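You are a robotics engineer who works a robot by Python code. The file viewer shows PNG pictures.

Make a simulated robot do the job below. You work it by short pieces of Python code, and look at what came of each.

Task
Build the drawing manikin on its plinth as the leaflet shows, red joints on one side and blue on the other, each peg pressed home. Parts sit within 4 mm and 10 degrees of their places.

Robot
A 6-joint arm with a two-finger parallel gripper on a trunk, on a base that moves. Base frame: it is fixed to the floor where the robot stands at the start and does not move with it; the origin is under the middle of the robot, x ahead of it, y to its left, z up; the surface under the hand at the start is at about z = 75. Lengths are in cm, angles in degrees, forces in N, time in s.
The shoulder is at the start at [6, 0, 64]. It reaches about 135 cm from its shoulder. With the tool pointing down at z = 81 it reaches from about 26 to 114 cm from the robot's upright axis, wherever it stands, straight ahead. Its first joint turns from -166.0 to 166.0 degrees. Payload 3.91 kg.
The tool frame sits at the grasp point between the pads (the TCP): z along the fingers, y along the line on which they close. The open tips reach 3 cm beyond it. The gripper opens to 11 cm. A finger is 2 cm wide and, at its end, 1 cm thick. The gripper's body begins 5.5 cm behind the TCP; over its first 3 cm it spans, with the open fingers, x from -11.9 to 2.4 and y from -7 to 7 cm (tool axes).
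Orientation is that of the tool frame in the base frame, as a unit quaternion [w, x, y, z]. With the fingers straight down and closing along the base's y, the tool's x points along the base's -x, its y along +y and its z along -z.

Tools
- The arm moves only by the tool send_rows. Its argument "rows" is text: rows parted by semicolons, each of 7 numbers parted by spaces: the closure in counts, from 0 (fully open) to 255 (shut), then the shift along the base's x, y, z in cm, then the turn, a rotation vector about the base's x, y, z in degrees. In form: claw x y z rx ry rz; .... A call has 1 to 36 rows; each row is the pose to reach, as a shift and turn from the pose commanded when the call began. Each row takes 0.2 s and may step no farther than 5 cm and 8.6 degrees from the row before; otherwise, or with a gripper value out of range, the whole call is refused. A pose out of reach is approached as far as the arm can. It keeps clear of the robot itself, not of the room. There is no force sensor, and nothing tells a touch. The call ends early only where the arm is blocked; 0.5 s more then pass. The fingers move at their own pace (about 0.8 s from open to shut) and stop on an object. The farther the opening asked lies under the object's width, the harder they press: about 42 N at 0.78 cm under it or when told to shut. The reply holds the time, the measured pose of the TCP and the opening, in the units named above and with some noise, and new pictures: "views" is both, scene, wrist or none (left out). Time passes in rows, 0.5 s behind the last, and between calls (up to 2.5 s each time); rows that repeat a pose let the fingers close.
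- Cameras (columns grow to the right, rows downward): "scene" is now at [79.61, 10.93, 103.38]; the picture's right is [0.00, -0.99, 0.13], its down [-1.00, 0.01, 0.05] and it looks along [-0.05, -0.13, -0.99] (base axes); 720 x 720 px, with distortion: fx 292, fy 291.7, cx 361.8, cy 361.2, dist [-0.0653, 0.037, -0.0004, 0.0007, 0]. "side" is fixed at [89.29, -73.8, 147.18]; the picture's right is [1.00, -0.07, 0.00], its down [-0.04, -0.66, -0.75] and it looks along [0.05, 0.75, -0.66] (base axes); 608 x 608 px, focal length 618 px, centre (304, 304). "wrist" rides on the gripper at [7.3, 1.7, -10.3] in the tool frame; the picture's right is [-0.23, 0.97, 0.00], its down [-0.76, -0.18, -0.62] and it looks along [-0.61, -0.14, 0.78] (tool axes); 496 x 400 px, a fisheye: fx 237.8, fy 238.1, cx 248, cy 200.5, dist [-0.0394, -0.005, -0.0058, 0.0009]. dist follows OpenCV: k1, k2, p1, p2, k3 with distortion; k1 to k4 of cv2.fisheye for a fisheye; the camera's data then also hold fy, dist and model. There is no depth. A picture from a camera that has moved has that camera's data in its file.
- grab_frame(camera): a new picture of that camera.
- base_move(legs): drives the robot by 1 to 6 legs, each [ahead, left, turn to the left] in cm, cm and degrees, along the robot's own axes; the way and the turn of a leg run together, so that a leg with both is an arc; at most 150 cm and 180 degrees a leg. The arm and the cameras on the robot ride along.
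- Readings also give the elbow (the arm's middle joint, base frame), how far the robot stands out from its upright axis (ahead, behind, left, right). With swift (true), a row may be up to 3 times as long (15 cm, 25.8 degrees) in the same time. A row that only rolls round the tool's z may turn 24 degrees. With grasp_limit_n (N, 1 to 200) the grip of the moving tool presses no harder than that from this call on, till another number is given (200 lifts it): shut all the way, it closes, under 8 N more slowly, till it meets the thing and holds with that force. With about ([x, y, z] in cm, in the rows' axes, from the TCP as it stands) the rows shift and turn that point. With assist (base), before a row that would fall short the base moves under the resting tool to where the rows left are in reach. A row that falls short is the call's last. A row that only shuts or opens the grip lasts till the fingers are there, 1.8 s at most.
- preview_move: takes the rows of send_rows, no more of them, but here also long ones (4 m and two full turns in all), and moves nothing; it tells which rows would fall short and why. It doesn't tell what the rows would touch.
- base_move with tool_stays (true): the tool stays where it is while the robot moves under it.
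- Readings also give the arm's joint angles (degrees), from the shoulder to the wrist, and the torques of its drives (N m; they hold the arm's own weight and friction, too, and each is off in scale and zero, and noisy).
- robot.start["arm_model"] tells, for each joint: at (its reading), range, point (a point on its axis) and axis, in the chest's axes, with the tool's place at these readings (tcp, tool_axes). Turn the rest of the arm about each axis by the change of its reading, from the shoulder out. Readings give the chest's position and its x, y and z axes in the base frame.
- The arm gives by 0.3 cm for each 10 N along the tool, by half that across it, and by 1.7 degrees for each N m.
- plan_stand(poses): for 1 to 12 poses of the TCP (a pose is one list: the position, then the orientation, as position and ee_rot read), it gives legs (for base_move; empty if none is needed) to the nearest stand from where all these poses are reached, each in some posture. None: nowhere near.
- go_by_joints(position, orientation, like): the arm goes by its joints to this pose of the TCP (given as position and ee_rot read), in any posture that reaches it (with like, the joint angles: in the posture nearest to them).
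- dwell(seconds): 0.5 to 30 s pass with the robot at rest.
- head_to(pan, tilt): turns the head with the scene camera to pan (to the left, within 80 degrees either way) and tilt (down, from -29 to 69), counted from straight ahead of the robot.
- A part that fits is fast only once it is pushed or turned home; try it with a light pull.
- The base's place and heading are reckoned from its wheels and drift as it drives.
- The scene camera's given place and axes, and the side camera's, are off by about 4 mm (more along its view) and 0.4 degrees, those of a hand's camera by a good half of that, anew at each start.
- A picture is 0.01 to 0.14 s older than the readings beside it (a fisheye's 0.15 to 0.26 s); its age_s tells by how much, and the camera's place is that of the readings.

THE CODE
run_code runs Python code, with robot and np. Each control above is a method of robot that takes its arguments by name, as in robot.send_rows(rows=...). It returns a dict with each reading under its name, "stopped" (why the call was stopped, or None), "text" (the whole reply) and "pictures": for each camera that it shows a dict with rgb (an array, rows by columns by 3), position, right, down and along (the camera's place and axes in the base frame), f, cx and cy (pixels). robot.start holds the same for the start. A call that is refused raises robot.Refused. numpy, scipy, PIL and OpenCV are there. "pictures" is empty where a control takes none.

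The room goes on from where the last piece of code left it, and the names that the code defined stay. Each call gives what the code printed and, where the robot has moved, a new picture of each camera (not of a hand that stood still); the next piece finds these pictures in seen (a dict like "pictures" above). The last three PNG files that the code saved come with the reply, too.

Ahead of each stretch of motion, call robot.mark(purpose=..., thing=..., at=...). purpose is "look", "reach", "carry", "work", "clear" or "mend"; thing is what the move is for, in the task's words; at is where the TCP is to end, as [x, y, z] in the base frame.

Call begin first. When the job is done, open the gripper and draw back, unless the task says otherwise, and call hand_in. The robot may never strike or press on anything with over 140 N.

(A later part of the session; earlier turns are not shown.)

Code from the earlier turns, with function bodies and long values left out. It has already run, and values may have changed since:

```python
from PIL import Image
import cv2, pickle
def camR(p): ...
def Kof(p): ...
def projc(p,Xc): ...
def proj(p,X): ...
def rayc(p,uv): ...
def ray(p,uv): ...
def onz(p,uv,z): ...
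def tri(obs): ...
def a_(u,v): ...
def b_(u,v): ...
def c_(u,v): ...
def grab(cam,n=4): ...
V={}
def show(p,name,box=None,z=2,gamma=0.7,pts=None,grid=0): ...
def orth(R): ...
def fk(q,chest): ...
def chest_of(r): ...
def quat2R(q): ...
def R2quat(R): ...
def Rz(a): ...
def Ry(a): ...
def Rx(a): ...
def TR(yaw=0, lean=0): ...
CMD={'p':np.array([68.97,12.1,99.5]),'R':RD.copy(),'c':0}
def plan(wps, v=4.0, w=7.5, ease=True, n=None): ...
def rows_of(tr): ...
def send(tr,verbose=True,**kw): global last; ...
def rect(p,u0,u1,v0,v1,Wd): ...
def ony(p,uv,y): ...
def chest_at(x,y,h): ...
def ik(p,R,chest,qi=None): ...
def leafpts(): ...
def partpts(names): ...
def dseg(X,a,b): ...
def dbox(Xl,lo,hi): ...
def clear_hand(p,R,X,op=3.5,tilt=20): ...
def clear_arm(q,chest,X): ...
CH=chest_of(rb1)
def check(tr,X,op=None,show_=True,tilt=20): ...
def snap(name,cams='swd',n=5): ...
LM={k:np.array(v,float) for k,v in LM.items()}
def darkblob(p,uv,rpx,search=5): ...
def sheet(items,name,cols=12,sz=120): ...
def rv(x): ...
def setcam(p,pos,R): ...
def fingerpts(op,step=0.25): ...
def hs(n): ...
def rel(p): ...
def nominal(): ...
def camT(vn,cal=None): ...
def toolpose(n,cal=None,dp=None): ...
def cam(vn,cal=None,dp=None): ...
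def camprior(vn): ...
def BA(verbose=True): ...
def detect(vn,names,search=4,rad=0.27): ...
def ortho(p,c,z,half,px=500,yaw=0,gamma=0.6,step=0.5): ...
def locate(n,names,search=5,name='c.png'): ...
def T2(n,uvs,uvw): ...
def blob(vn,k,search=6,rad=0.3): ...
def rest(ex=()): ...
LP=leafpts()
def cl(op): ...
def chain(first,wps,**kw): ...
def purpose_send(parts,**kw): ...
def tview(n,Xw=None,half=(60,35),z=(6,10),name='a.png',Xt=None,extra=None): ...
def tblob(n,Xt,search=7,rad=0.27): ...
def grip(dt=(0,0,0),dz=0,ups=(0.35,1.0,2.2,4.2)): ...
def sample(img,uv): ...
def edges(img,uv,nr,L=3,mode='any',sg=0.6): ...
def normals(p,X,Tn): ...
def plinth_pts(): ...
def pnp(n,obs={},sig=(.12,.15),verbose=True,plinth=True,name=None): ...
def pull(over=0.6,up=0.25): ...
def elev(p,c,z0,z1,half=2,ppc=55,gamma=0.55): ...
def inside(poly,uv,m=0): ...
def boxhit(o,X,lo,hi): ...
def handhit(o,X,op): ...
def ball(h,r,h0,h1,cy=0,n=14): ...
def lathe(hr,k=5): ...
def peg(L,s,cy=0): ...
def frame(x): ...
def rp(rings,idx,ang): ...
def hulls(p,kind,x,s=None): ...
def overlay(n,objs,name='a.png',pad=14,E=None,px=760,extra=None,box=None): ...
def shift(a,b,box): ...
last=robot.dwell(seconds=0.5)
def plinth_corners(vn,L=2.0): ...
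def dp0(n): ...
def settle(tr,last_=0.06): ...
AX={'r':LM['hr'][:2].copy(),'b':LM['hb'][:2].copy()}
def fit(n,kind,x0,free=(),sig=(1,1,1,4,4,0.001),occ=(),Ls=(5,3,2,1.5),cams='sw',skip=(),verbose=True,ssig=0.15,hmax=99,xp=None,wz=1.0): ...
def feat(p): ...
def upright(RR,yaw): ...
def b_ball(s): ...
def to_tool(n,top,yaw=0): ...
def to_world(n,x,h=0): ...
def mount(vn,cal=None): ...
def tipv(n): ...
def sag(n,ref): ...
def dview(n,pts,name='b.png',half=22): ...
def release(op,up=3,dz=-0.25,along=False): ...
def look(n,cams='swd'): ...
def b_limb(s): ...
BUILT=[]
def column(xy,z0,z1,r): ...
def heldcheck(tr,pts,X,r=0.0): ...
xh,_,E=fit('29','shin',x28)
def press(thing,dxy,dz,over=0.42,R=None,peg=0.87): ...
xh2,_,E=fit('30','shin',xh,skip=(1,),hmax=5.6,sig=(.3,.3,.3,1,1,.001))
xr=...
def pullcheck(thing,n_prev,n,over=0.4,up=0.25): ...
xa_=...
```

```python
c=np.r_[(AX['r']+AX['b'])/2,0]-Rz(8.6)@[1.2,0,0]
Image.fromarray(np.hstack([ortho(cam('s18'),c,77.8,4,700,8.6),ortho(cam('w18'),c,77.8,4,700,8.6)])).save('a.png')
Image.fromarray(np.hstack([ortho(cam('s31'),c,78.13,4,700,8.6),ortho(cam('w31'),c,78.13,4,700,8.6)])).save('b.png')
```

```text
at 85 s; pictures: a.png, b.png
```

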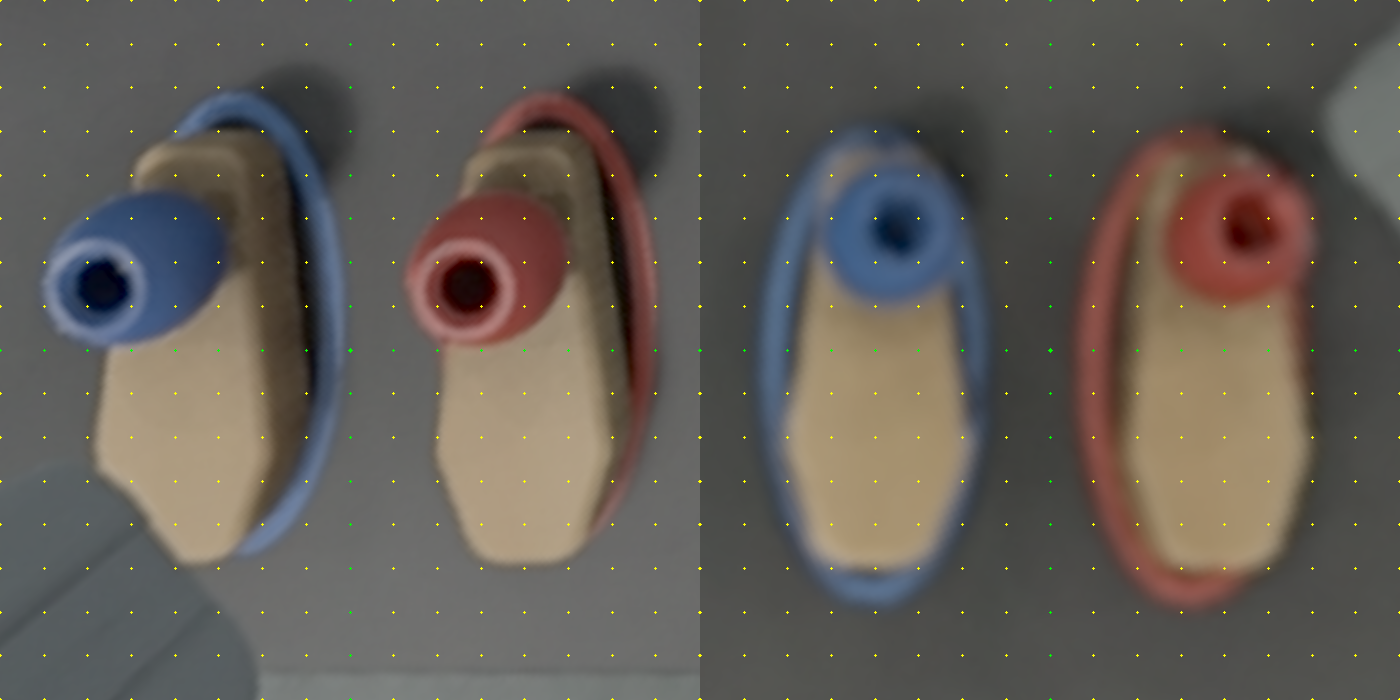

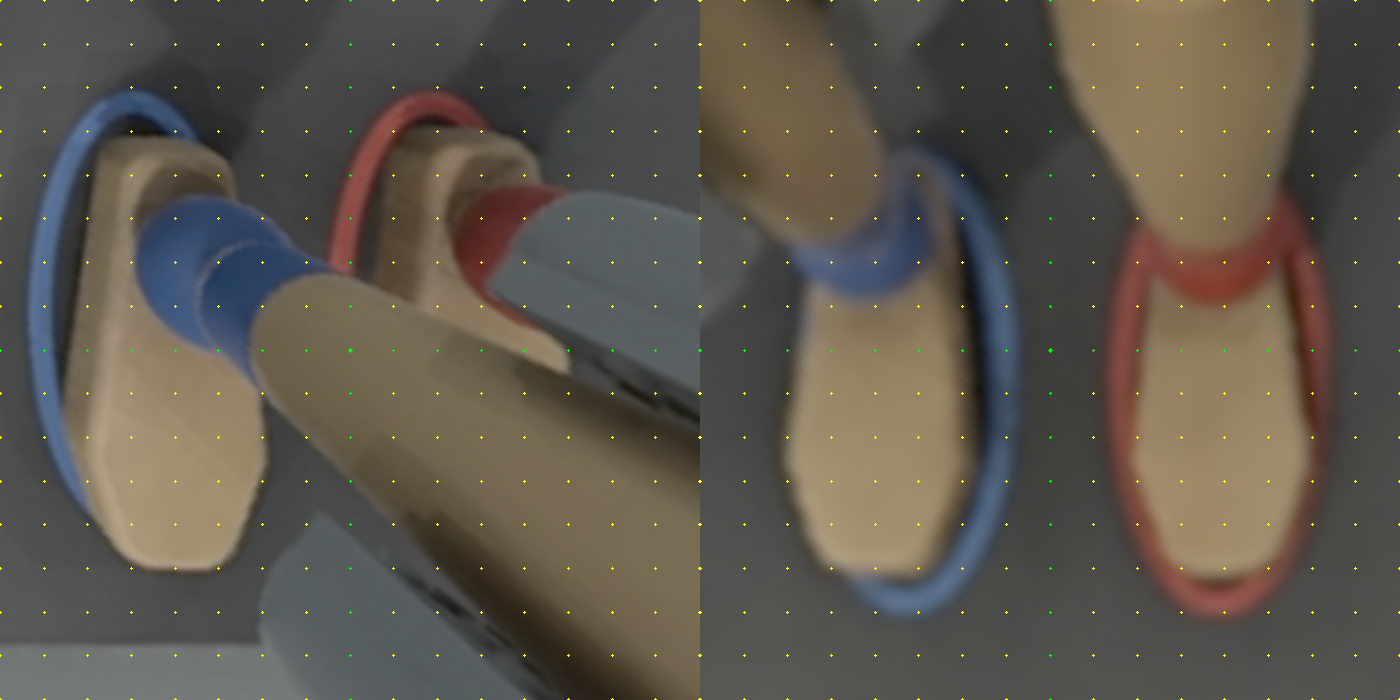

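```python
R=CMD['R']; p0=CMD['p'].copy()
r=purpose_send([(('mend','blue foot'),[(p0+[0,0,z],R,255) for z in(0.4,0.85,1.0,1.03)])]); look('32')
t,Rt=pnp('32',{}); xh3,_,E=fit('32','shin',xh2,skip=(1,),hmax=5.6,sig=(.3,.3,.3,1,1,.001))
xa_,_,E=fit('32','ankle',xa_,sig=(.3,.3,.3,.2,.2,.001),occ=[('shin',xh3)],Ls=(3,2,1.5)); a=to_world('32',xa_)[0]; print('ankle top',a,a-LM['hb'])
ptip=np.r_[a[:2],a[2]-2.15-0.87]
Image.fromarray(np.hstack([show(V['s32'],None,(295,385,445,505),5,0.5,grid=10,pts=proj(cam('s32'),[LM['hb'],ptip])),cv2.resize(show(V['w32'],None,(215,80,305,152),8,0.55,grid=10,pts=proj(cam('w32'),[LM['hb'],ptip])),(750,600))])).save('a.png')
```

```text
t 86.2 pos [86.87, -29.53, 86.4] err [ 0.11  -0.042  0.041] rot err [0.295 0.177 0.419] open 1.77 tq [-1.58, -27.07, 0.03, -20.43, -0.01, -0.01, 0.37] stopped None
pnp 32 vis-cmd [0.018 0.023 0.013] [0.191 0.03  0.056] res [] edges {'s': 28, 'w': 48} 0.2
shin 32 [ 0.032  0.005 -0.467  0.306  1.029 -0.   ] sd [0.01 0.   0.   0.06 0.07] {} sp0:105/0.38 sc0:35/0.11 sc1:14/0.11 sc2:13/0.11 wp0:58/0.29 wc2:14/0.28
ankle 32 [ 0.121 -0.038  5.934  0.062 -0.043 62.299] sd [0.01 0.01 0.02 0.2  0.2 ] {} sp0:68/0.30 wp0:50/0.12
ankle top [ 86.752 -29.57   80.436] [-0.05   0.071  3.505]
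at 86 s; pictures: scene, wrist, side, a.png
```

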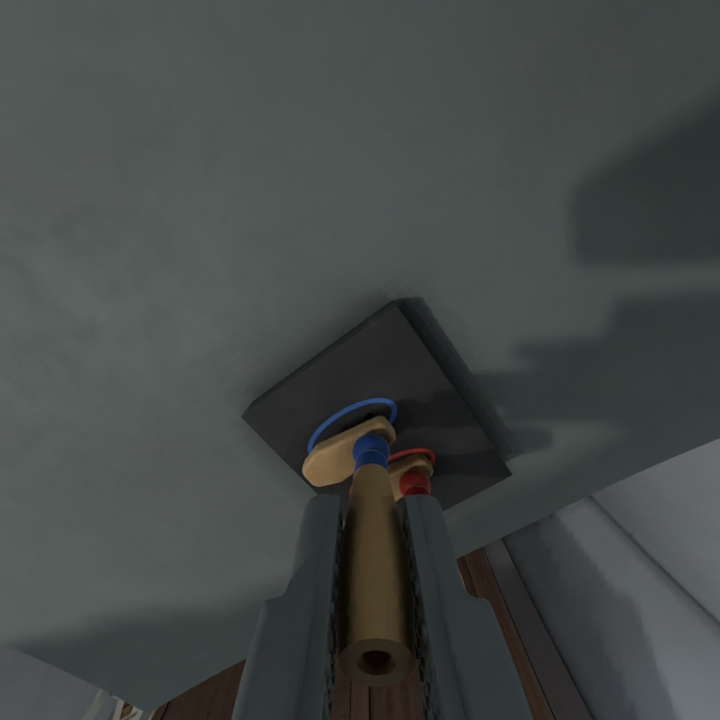

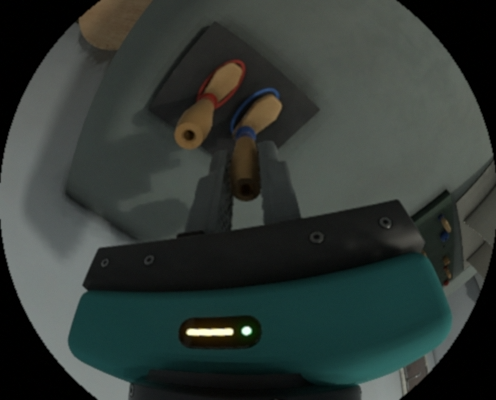

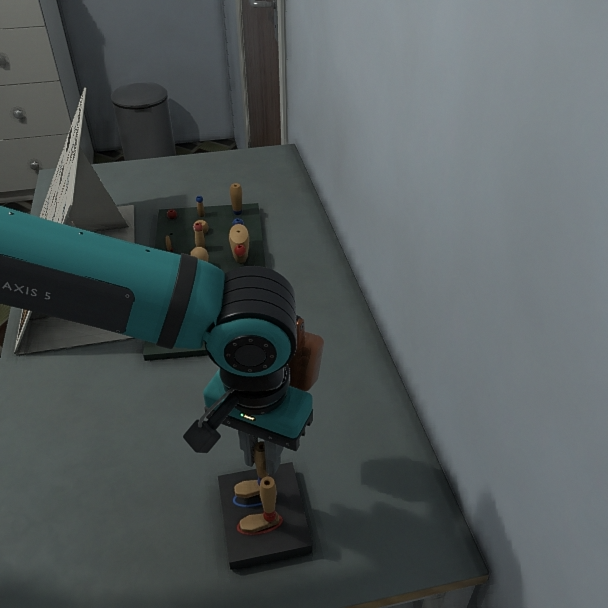

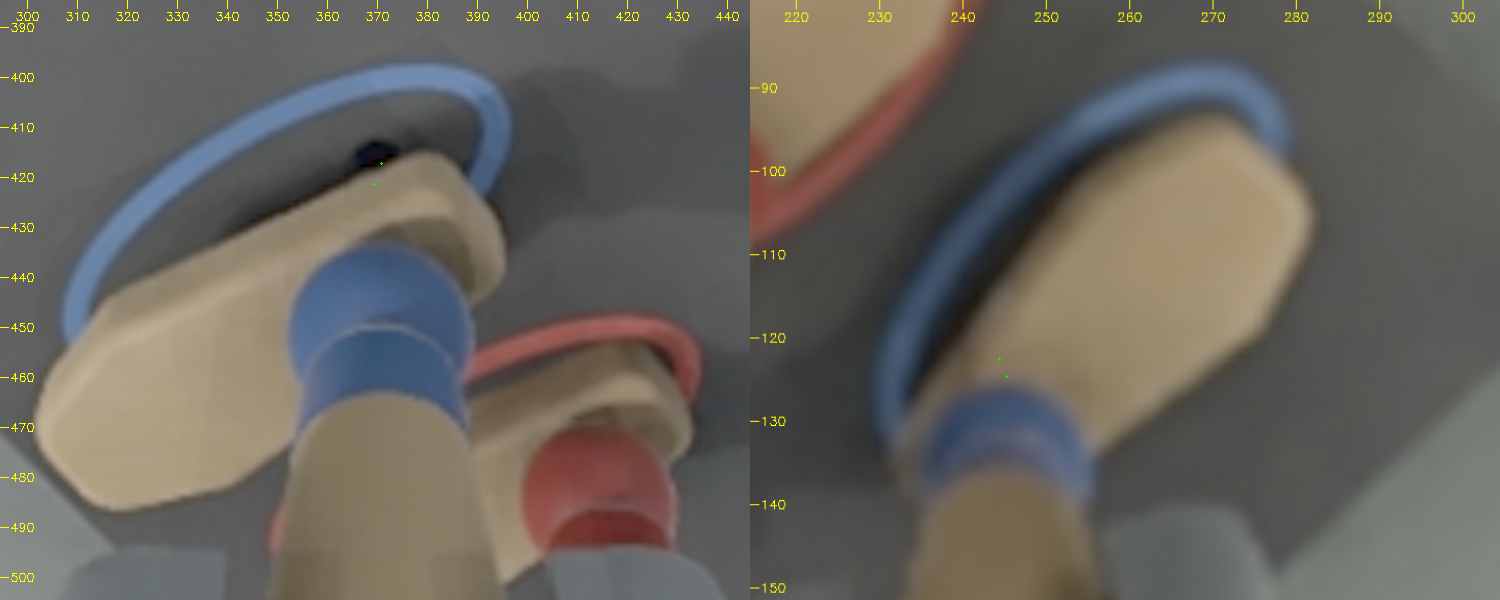

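```python
R=CMD['R']; p0=CMD['p']+[0.02,0.02,0]
r=purpose_send([(('mend','blue foot'),[(p0-[0,0,z],R,255) for z in(0.3,0.55,0.8,1.05,1.3,1.6,1.85,2.0)])]); look('33')
t,Rt=pnp('33',{}); xa_,_,E=fit('33','ankle',xa_,sig=(.3,.3,.3,.2,.2,.001),occ=[('shin',xh3)],Ls=(3,2,1.5)); a=to_world('33',xa_)[0]; print('ankle top',a,a-LM['hb'])
r=pullcheck('blue foot','33','34',over=0.58,up=0.32)
t,Rt=pnp('34',{}); xa_,_,E=fit('34','ankle',xa_,sig=(.3,.3,.3,.2,.2,.001),occ=[('shin',xh3)],Ls=(3,2,1.5)); a=to_world('34',xa_)[0]; print('ankle top',a,a-LM['hb'])
Image.fromarray(np.hstack([show(V[k],None,(295,395,445,505),5,0.55,grid=10) for k in('s33','s34')])).save('a.png')
```

```text
t 87.9 pos [86.72, -29.5, 85.09] err [-0.06  -0.032  0.731] rot err [ 0.216 -0.137  0.262] open 1.77 tq [-1.8, -18.07, -0.06, -12.46, 0.16, 0.1, 0.34] stopped None
pnp 33 vis-cmd [ 0.009 -0.003  0.602] [ 0.257 -0.226  0.309] res [] edges {'s': 40, 'w': 46} 0.17
ankle 33 [ 0.12  -0.031  5.916  0.063 -0.042 62.299] sd [0.01 0.01 0.02 0.2  0.2 ] {} sp0:67/0.27 wp0:48/0.09
ankle top [ 86.784 -29.564  79.044] [-0.018  0.077  2.112]
t 88.7 pos [86.87, -29.43, 85.23] err [ 0.09   0.038 -0.029] rot err [0.196 0.118 0.262] open 1.77 tq [-1.61, -28.04, 0.05, -20.0, 0.36, -0.09, 0.32] stopped None
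rise by readings 0.14 by cameras 0.27 torque change [  0.2 -10.    0.1  -7.5   0.2  -0.2  -0. ]
pnp 34 vis-cmd [ 0.011  0.028 -0.084] [-0.037 -0.006  0.198] res [] edges {'s': 27, 'w': 44} 0.16
ankle 34 [ 0.126 -0.028  5.925  0.064 -0.042 62.299] sd [0.01 0.01 0.02 0.2  0.2 ] {} sp0:67/0.25 wp0:50/0.10
ankle top [ 86.758 -29.568  79.25 ] [-0.045  0.073  2.318]
at 89 s; pictures: scene, wrist, side, a.png
```

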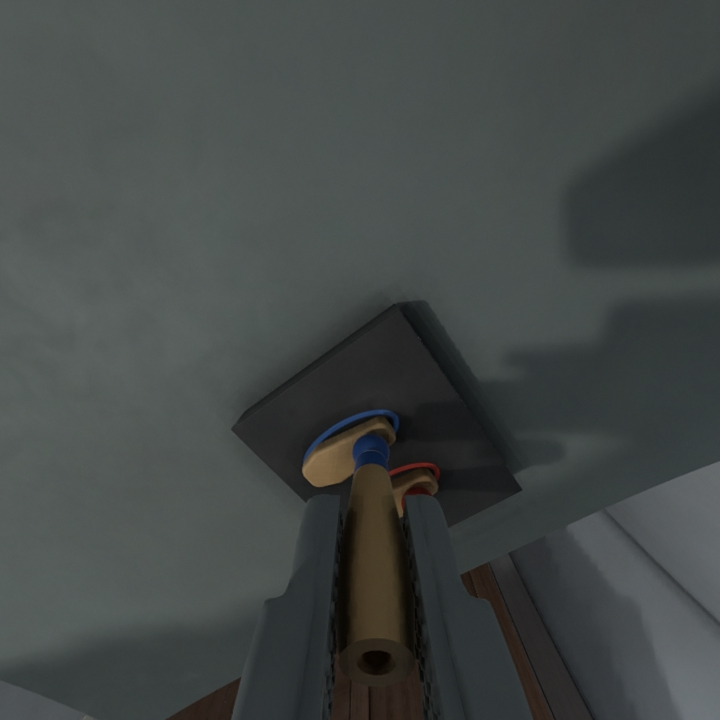

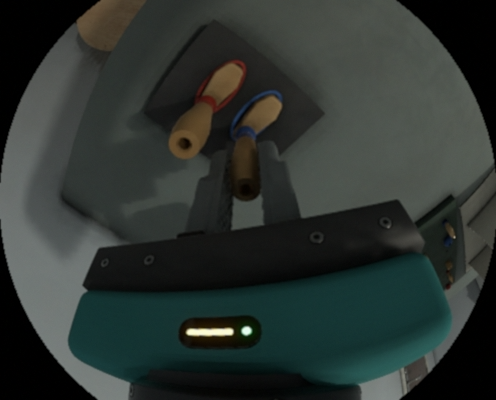

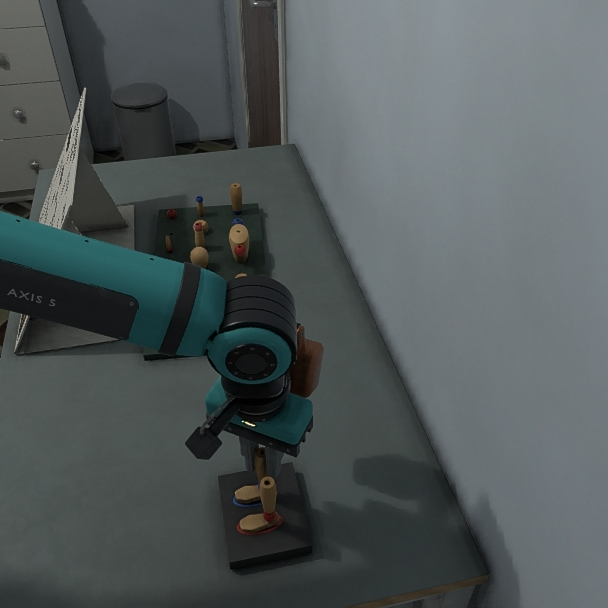

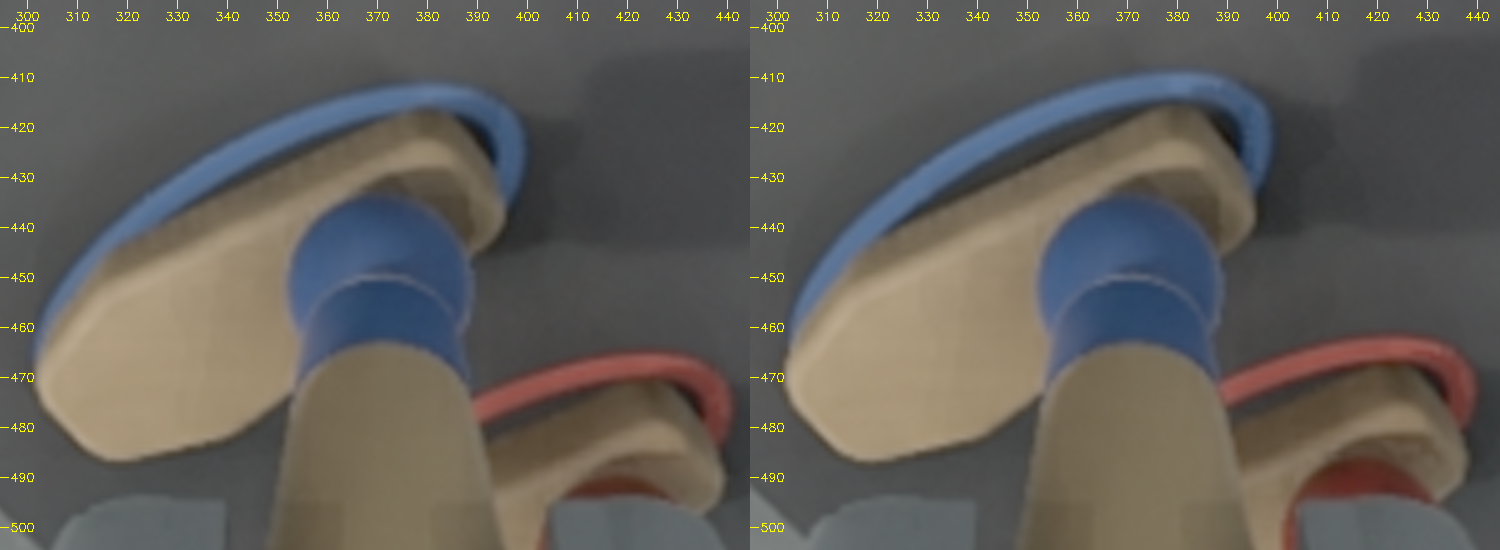

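```python
R=CMD['R']; p0=CMD['p'].copy()
r=purpose_send([(('mend','blue foot'),[(p0+[0,0,z],R,255) for z in(0.5,1.2,1.7,1.75)])]); look('35')
t,Rt=pnp('35',{}); xa_,_,E=fit('35','ankle',xa_,sig=(.3,.3,.3,.2,.2,.001),occ=[('shin',xh3)],Ls=(3,2,1.5)); a=to_world('35',xa_)[0]; print('ankle top',a,a-LM['hb'])
uv=blob('s35','hb',5,0.31); hole=onz(cam('s35'),uv,LM['hb'][2])[0]; print('hole seen',uv,hole-LM['hb'],'ankle-hole',a-hole)
ptip=np.r_[a[:2],a[2]-2.12-0.87]
show(V['s35'],'a.png',(335,385,415,465),12,0.45,grid=10,pts=proj(cam('s35'),[LM['hb'],ptip]))
```

```text
t 89.8 pos [86.87, -29.36, 87.04] err [0.09  0.108 0.031] rot err [0.255 0.02  0.262] open 1.77 tq [-0.56, -26.98, 0.03, -20.58, 0.08, -0.02, 0.33] stopped None
pnp 35 vis-cmd [ 0.024  0.055 -0.031] [ 0.214 -0.089  0.178] res [] edges {'s': 26, 'w': 48} 0.15
ankle 35 [ 0.128 -0.031  5.943  0.065 -0.042 62.299] sd [0.01 0.01 0.02 0.2  0.2 ] {} sp0:67/0.27 wp0:50/0.11
ankle top [ 86.781 -29.518  81.034] [-0.022  0.123  4.103]
hole seen [373.484 412.385] [ 0.158 -0.068  0.   ] ankle-hole [-0.18   0.192  4.103]
at 90 s; pictures: scene, wrist, side, a.png
```

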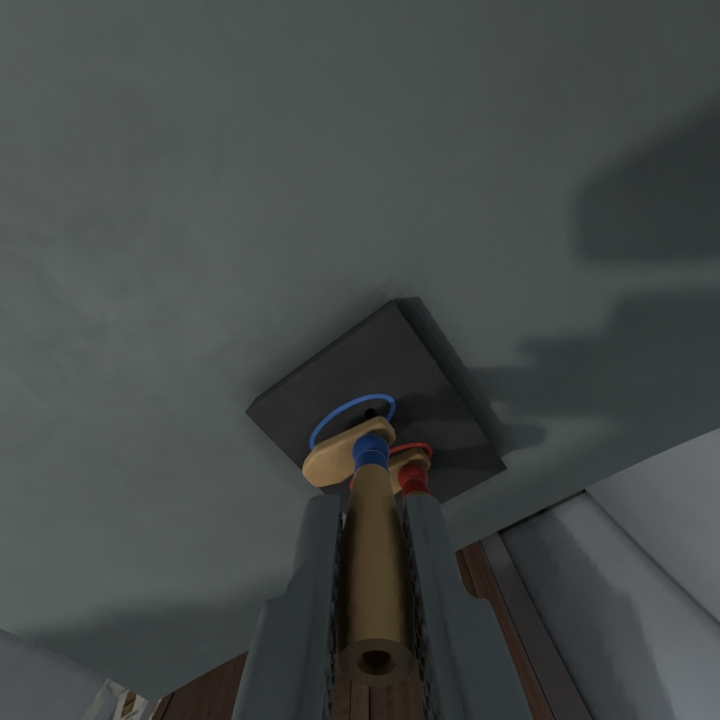

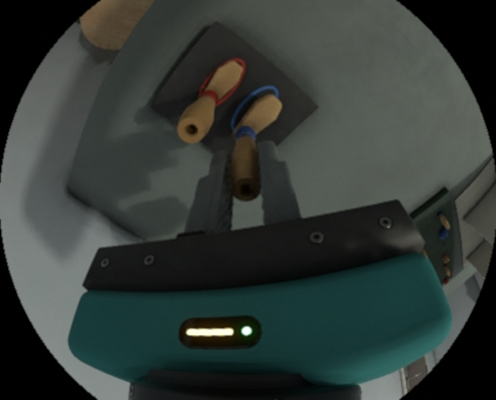

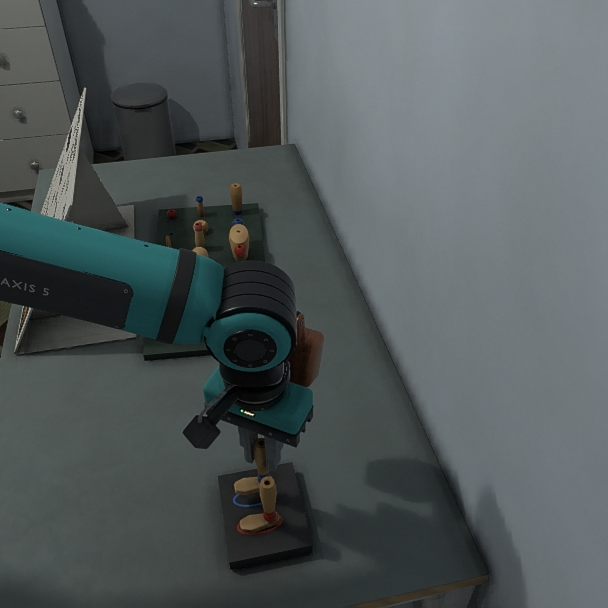

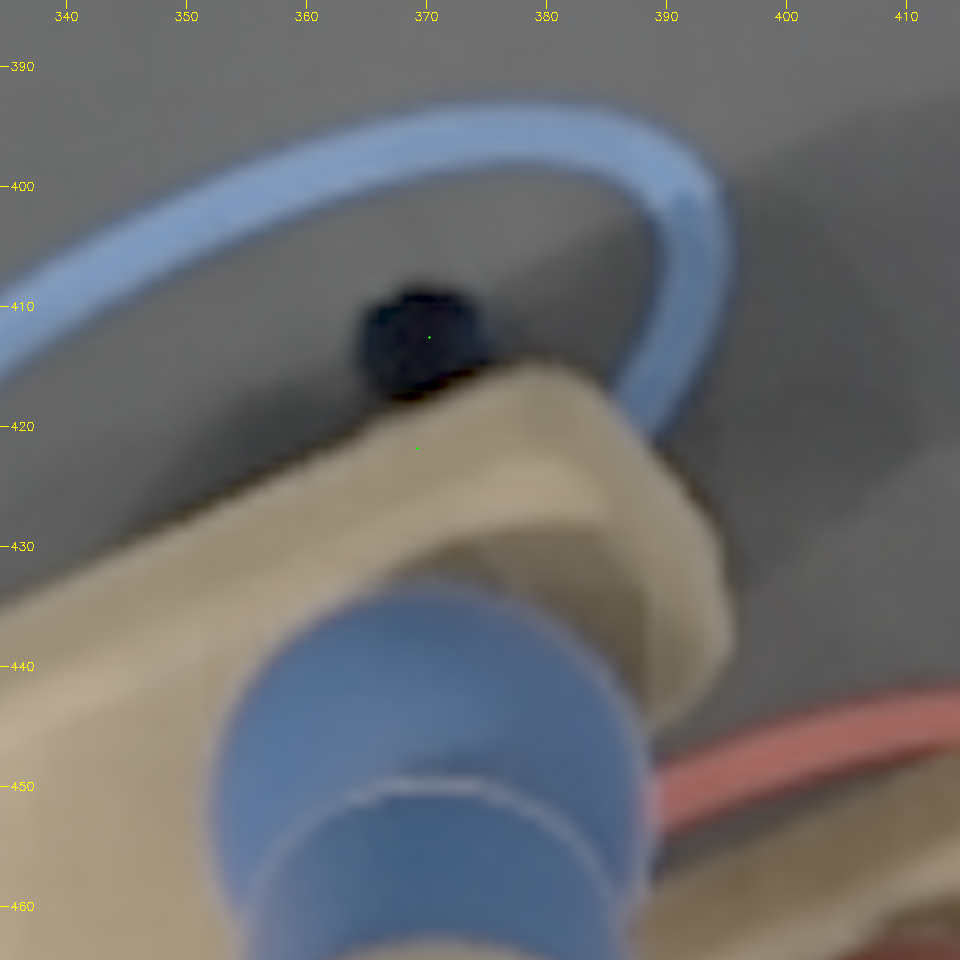

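```python
R=CMD['R']; p0=CMD['p']+[0.0,-0.06,0]
r=purpose_send([(('mend','blue foot'),[(p0-[0,0,z],R,255) for z in(0.5,0.95,1.25,1.55,1.85,2.2,2.6,2.95,3.05)])]); look('36')
def ankle_state(n):
    global xa_
    t,Rt=pnp(n,{}); xa_,_,E=fit(n,'ankle',xa_,sig=(.3,.3,.3,.2,.2,.001),occ=[('shin',xh3)],Ls=(3,2,1.5)); a=to_world(n,xa_)[0]; print('ankle top',a,a-LM['hb'])
ankle_state('36')
r=pullcheck('blue foot','36','37',over=1.05,up=0.25); ankle_state('37')
Image.fromarray(np.hstack([show(V[k],None,(295,395,445,505),5,0.55,grid=10) for k in('s36','s37')])).save('a.png')
```

```text
t 91.8 pos [86.85, -29.7, 84.95] err [ 0.07  -0.172  0.991] rot err [ 0.275 -0.236  0.262] open 1.77 tq [-1.72, -11.81, -0.13, -7.29, 0.05, 0.17, 0.38] stopped None
pnp 36 vis-cmd [-0.007 -0.044  0.979] [ 0.288 -0.279  0.267] res [] edges {'s': 39, 'w': 45} 0.16
ankle 36 [ 0.088 -0.     5.912  0.066 -0.042 62.299] sd [0.01 0.01 0.02 0.2  0.2 ] {} sp0:68/0.29 wp0:45/0.07
ankle top [ 86.761 -29.619  79.025] [-0.042  0.022  2.094]
t 92.6 pos [86.81, -29.52, 85.31] err [0.03  0.008 0.051] rot err [ 0.472 -0.118  0.419] open 1.78 tq [-0.48, -28.53, 0.07, -20.25, -0.04, 0.42, 0.33] stopped None
rise by readings 0.36 by cameras 0.33 torque change [  1.2 -16.7   0.2 -13.   -0.1   0.2  -0. ]
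pnp 37 vis-cmd [-0.004 -0.012 -0.086] [ 0.179 -0.117  0.246] res [] edges {'s': 42, 'w': 49} 0.19
ankle 37 [ 0.099 -0.008  5.717  0.067 -0.041 62.299] sd [0.01 0.01 0.02 0.2  0.2 ] {} sp0:66/0.27 wp0:47/0.12
ankle top [ 86.749 -29.613  79.456] [-0.054  0.028  2.524]
at 93 s; pictures: scene, wrist, side, a.png
```

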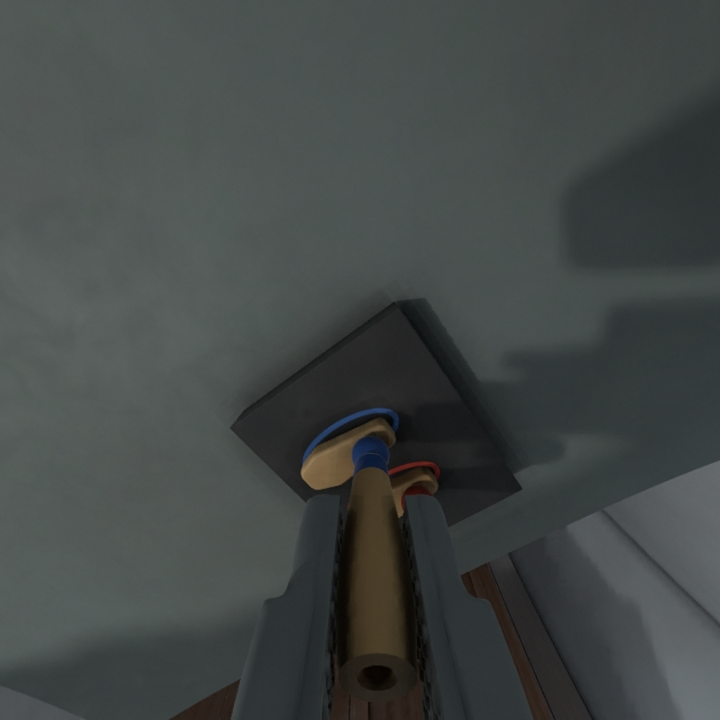

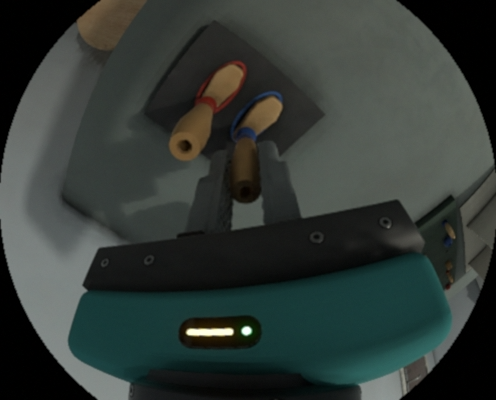

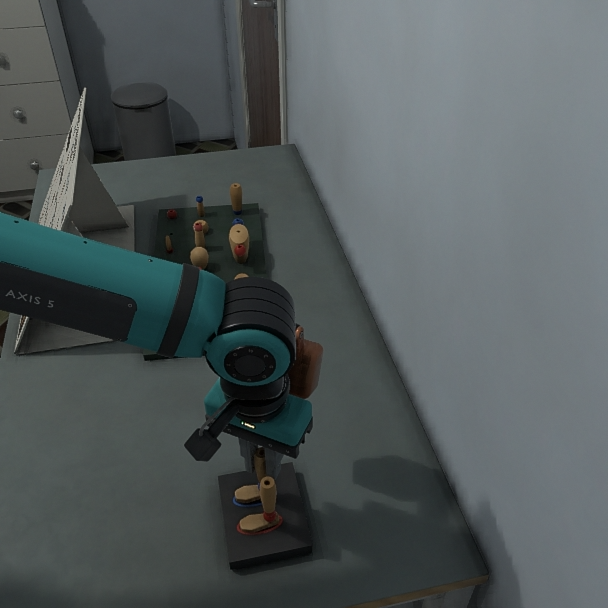

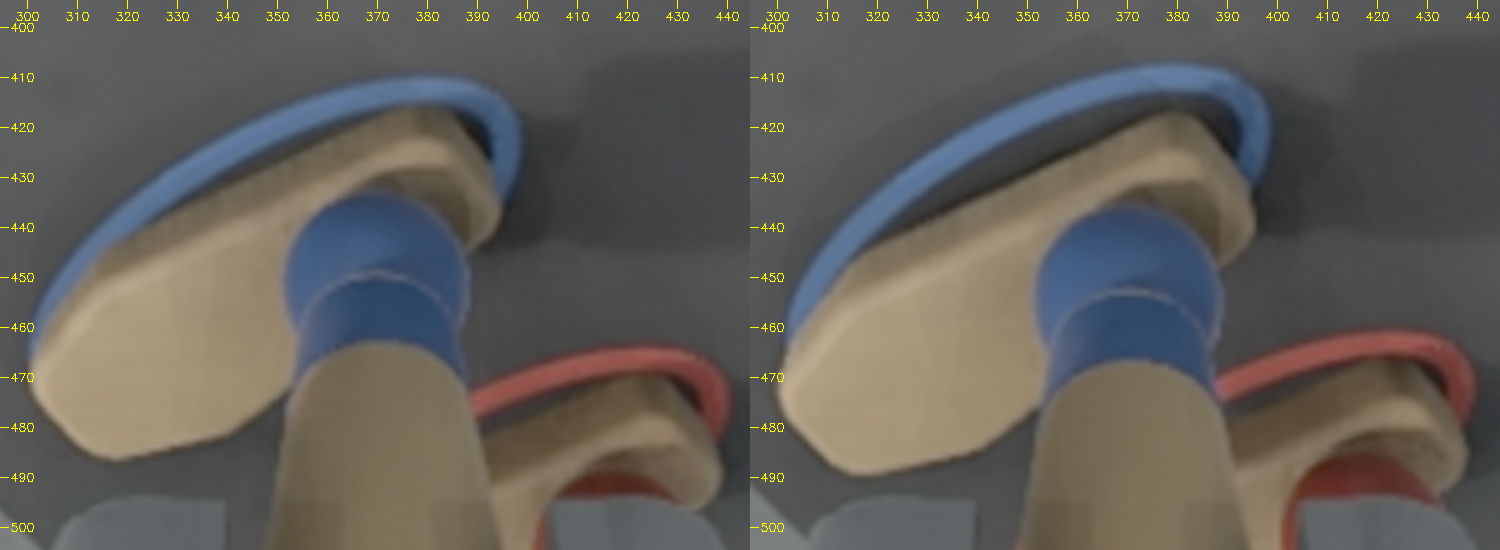

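```python
R=CMD['R']; p0=CMD['p'].copy()
r=purpose_send([(('mend','blue foot'),[(p0+[0,0,z],R,255) for z in(0.5,1.05,1.1,0.7,0.35,0.05,-0.25,-0.55,-0.85,-1.1)])]); look('38')
xh3,_,E=fit('38','shin',xh3+[0,0,-0.2,0,0,0],skip=(1,),hmax=5.6,sig=(.3,.3,.3,1,1,.001)); ankle_state('38')
ref=V['s38']; d0=toolpose('38')[0][2]-CMD['p'][2]; p1=CMD['p'].copy()
def rel_rise(ref,cur): return shift(ref,cur,(215,400,270,460))[0],shift(ref,cur,(480,455,540,505))[0],shift(ref,cur,(335,440,405,490))[0]
r=purpose_send([(('mend','blue foot'),[(p1+[0,0,z],R,255) for z in(d0*0.7,d0+0.08,d0+0.1)])]); look('39','sw'); print(rel_rise(ref,V['s39'])); ankle_state('39')
```

```text
t 94.8 pos [86.82, -29.54, 84.93] err [ 0.04  -0.012  0.771] rot err [ 0.374 -0.177  0.419] open 1.78 tq [-0.14, -19.21, -0.12, -13.02, -0.08, 0.17, 0.28] stopped None
shin 38 [ 0.049 -0.008 -0.673  0.051  0.662 -0.   ] sd [0.01 0.   0.   0.06 0.07] {} sp0:121/0.29 sc0:32/0.09 sc1:13/0.13 sc2:13/0.05 wp0:58/0.27 wc2:14/0.20
pnp 38 vis-cmd [-0.007 -0.044  0.606] [ 0.376 -0.263  0.352] res [] edges {'s': 38, 'w': 46} 0.15
ankle 38 [ 0.089 -0.008  5.717  0.068 -0.041 62.299] sd [0.01 0.01 0.02 0.2  0.2 ] {} sp0:67/0.29 wp0:50/0.09
ankle top [ 86.765 -29.616  79.047] [-0.038  0.025  2.116]
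t 95.5 pos [86.86, -29.51, 84.97] err [0.08  0.018 0.106] rot err [0.255 0.02  0.262] open 1.78 tq [-1.46, -28.04, -0.26, -20.47, 0.14, 0.03, 0.3] stopped None
(array([ 0.51, -0.58], dtype=float32), array([-0.15, -0.37], dtype=float32), array([-0.05, -0.25], dtype=float32))
pnp 39 vis-cmd [ 0.046 -0.046 -0.089] [0.287 0.053 0.247] res [] edges {'s': 25, 'w': 44} 0.14
ankle 39 [ 0.086 -0.007  5.712  0.069 -0.041 62.299] sd [0.01 0.01 0.02 0.2  0.2 ] {} sp0:67/0.33 wp0:47/0.11
ankle top [ 86.787 -29.624  79.063] [-0.016  0.017  2.132]
at 96 s; pictures: scene, wrist, side
```

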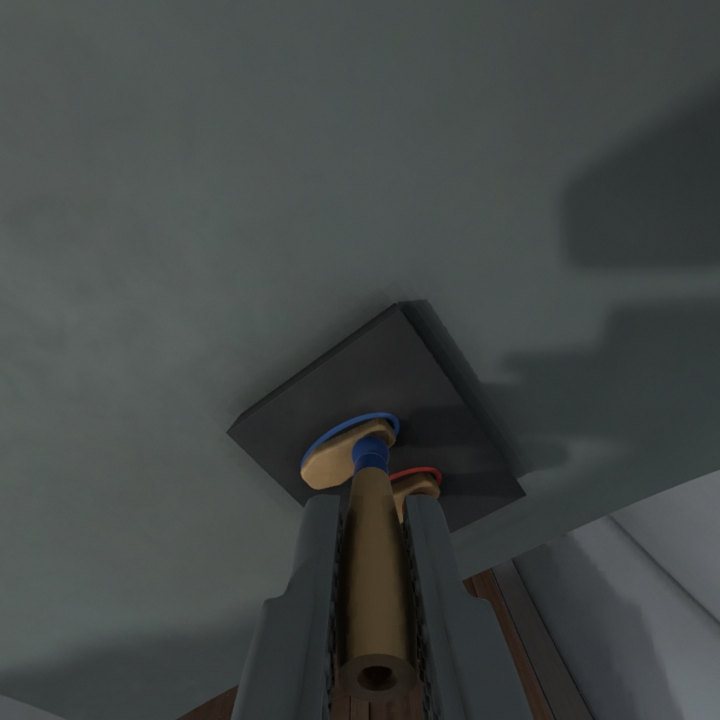

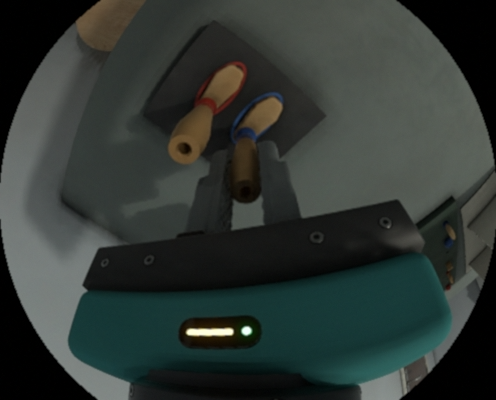

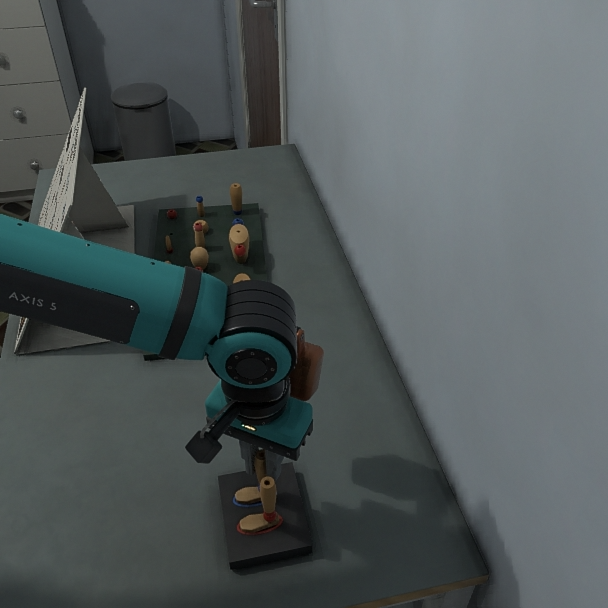

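```python
R=CMD['R']; p1=CMD['p'].copy(); ref=V['s39']
r=purpose_send([(('mend','blue foot'),[(p1+[0,0,0.08],R,255),(p1+[0,0,0.1],R,255)])]); look('40','sw'); print(rel_rise(ref,V['s40'])); ankle_state('40')
```

```text
t 96.0 pos [86.74, -29.55, 85.03] err [-0.04  -0.022  0.066] rot err [ 0.157 -0.039  0.262] open 1.78 tq [-1.89, -27.37, -0.18, -20.43, 0.11, 0.11, 0.37] stopped None
(array([ 2.04, -1.85], dtype=float32), array([-1.76, -2.57], dtype=float32), array([ 0.01, -0.43], dtype=float32))
pnp 40 vis-cmd [ 0.009 -0.007 -0.002] [ 0.161 -0.059  0.291] res [] edges {'s': 39, 'w': 45} 0.1
ankle 40 [ 0.084 -0.007  5.716  0.07  -0.041 62.299] sd [0.01 0.01 0.02 0.2  0.2 ] {} sp0:67/0.30 wp0:51/0.11
ankle top [ 86.761 -29.597  79.246] [-0.041  0.045  2.315]
at 96 s; pictures: scene, wrist, side
```

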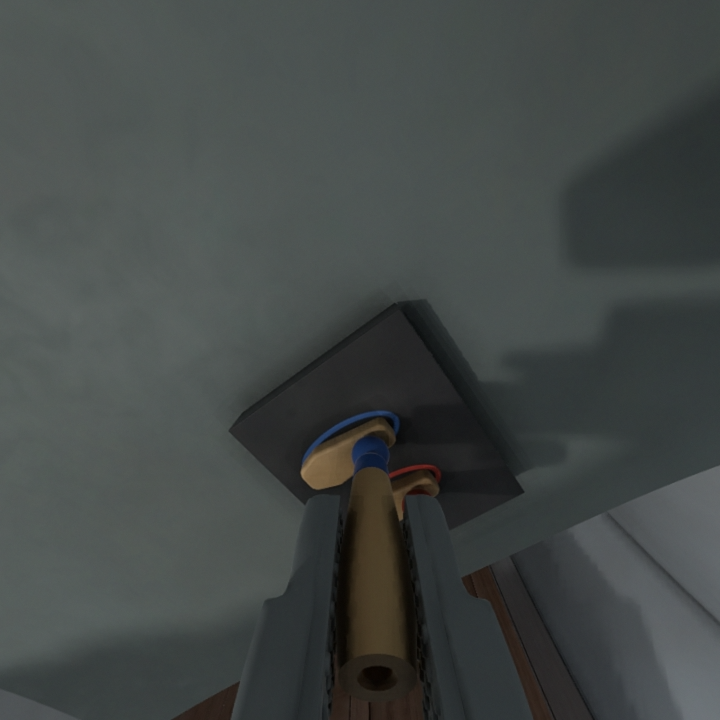

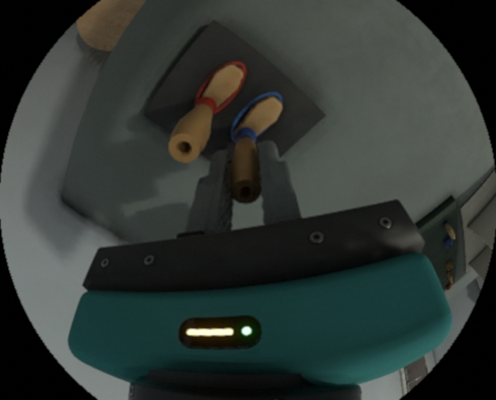

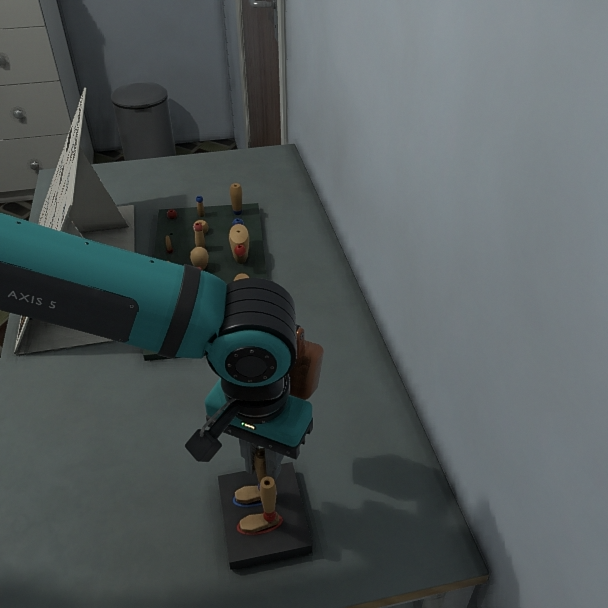

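```python
R=CMD['R']; p1=CMD['p'].copy()
r=purpose_send([(('mend','blue foot'),[(p1-[0,0,0.2],R,255),(p1-[0,0,0.29],R,255),(p1-[0,0,0.3],R,255)])]); look('41','sw'); print(rel_rise(V['s39'],V['s41'])); ankle_state('41')
```

```text
t 96.7 pos [86.75, -29.55, 84.99] err [-0.03  -0.022  0.326] rot err [ 0.157 -0.039  0.262] open 1.78 tq [-1.76, -24.69, 0.02, -17.68, 0.2, -0.09, 0.43] stopped None
(array([0.13, 0.67], dtype=float32), array([0.12, 0.32], dtype=float32), array([0.02, 0.21], dtype=float32))
pnp 41 vis-cmd [ 0.008 -0.004  0.131] [ 0.29 -0.15  0.3 ] res [] edges {'s': 40, 'w': 45} 0.31
ankle 41 [ 0.084 -0.006  5.724  0.071 -0.04  62.299] sd [0.01 0.01 0.02 0.2  0.2 ] {} sp0:67/0.32 wp0:51/0.08
ankle top [ 86.769 -29.58   79.071] [-0.034  0.061  2.14 ]
at 97 s; pictures: scene, wrist, side
```

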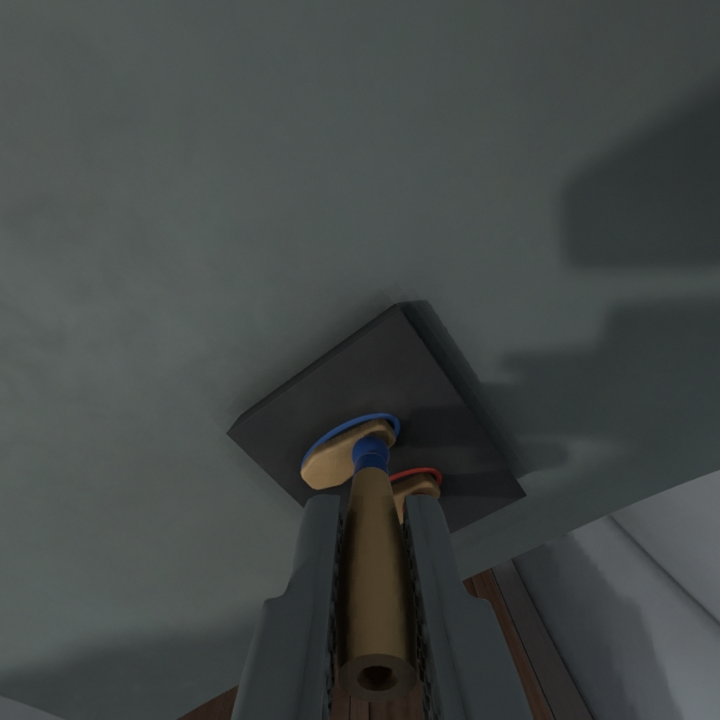

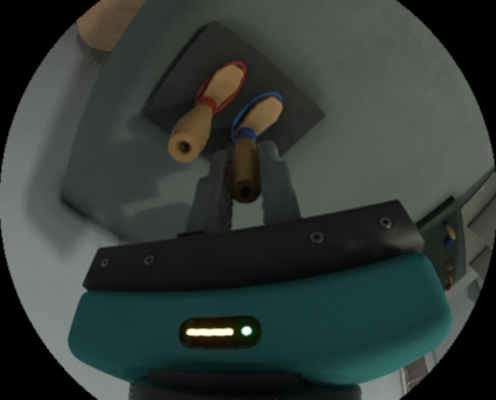

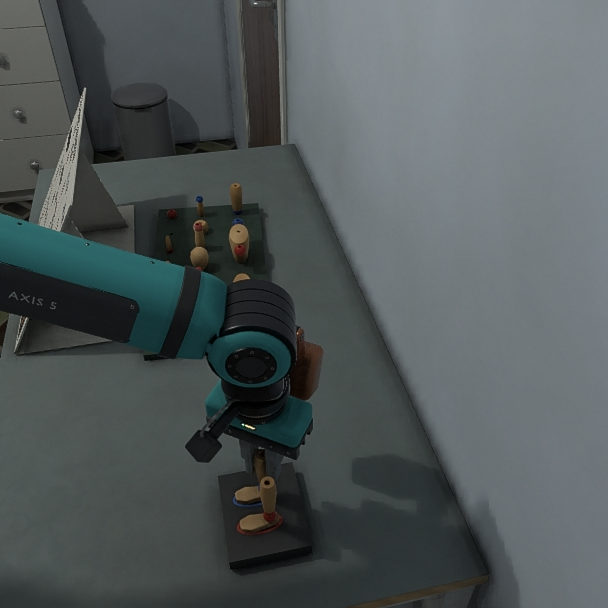

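```python
R=CMD['R']; p1=CMD['p'].copy()
r=purpose_send([(('mend','blue foot'),[(p1+[0,0,0.15],R,255),(p1+[0,0,0.21],R,255),(p1+[0,0,0.22],R,255)])]); look('42','sw'); print(rel_rise(V['s41'],V['s42'])); ankle_state('42')
r=purpose_send([(('mend','blue foot'),[(p1+[0,0,0.27],R,255),(p1+[0,0,0.28],R,255)])]); look('43','sw'); print(rel_rise(V['s41'],V['s43'])); ankle_state('43')
r=purpose_send([(('mend','blue foot'),[(p1+[0,0,z],R,255) for z in(0.8,2,3.5,4.1,4.15)])]); look('44'); ankle_state('44')
show(V['s44'],'a.png',(290,365,450,510),7,0.45,grid=10,pts=proj(cam('s44'),[LM['hb']]))
```

```text
t 97.5 pos [86.75, -29.54, 84.95] err [-0.03  -0.012  0.066] rot err [0.196 0.118 0.262] open 1.78 tq [-1.47, -28.23, -0.02, -19.92, 0.37, -0.08, 0.35] stopped None
(array([ 0.57, -0.5 ], dtype=float32), array([-0.42, -0.46], dtype=float32), array([ 0.01, -0.09], dtype=float32))
pnp 42 vis-cmd [ 0.058  0.014 -0.086] [0.183 0.098 0.24 ] res [] edges {'s': 25, 'w': 45} 0.13
ankle 42 [ 0.095 -0.006  5.697  0.072 -0.04  62.299] sd [0.01 0.01 0.02 0.2  0.2 ] {} sp0:67/0.29 wp0:51/0.10
ankle top [ 86.79  -29.582  79.1  ] [-0.013  0.06   2.169]
t 98.0 pos [86.75, -29.54, 85.03] err [-0.03  -0.012  0.086] rot err [ 0.157 -0.039  0.262] open 1.78 tq [-1.94, -27.31, -0.13, -20.09, 0.3, 0.04, 0.39] stopped None
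(array([ 1.33, -1.39], dtype=float32), array([-1.26, -1.68], dtype=float32), array([ 0.05, -0.32], dtype=float32))
pnp 43 vis-cmd [ 0.022  0.01  -0.037] [ 0.206 -0.076  0.32 ] res [] edges {'s': 39, 'w': 47} 0.15
ankle 43 [ 0.086 -0.006  5.716  0.073 -0.04  62.299] sd [0.01 0.01 0.02 0.2  0.2 ] {} sp0:67/0.32 wp0:51/0.08
ankle top [ 86.776 -29.576  79.191] [-0.027  0.065  2.259]
t 99.4 pos [86.73, -29.51, 88.79] err [-0.05   0.018 -0.024] rot err [0.295 0.177 0.262] open 1.78 tq [-0.62, -26.99, -0.01, -20.79, 0.14, -0.01, 0.33] stopped None
pnp 44 vis-cmd [-0.04  0.05 -0.07] [0.236 0.003 0.309] res [] edges {'s': 50, 'w': 48} 0.13
ankle 44 [ 0.089 -0.032  5.74   0.075 -0.04  62.299] sd [0.01 0.01 0.02 0.2  0.2 ] {} sp0:69/0.32 wp0:51/0.21
ankle top [ 86.727 -29.547  83.003] [-0.076  0.094  6.072]
at 99 s; pictures: scene, wrist, side, a.png
```

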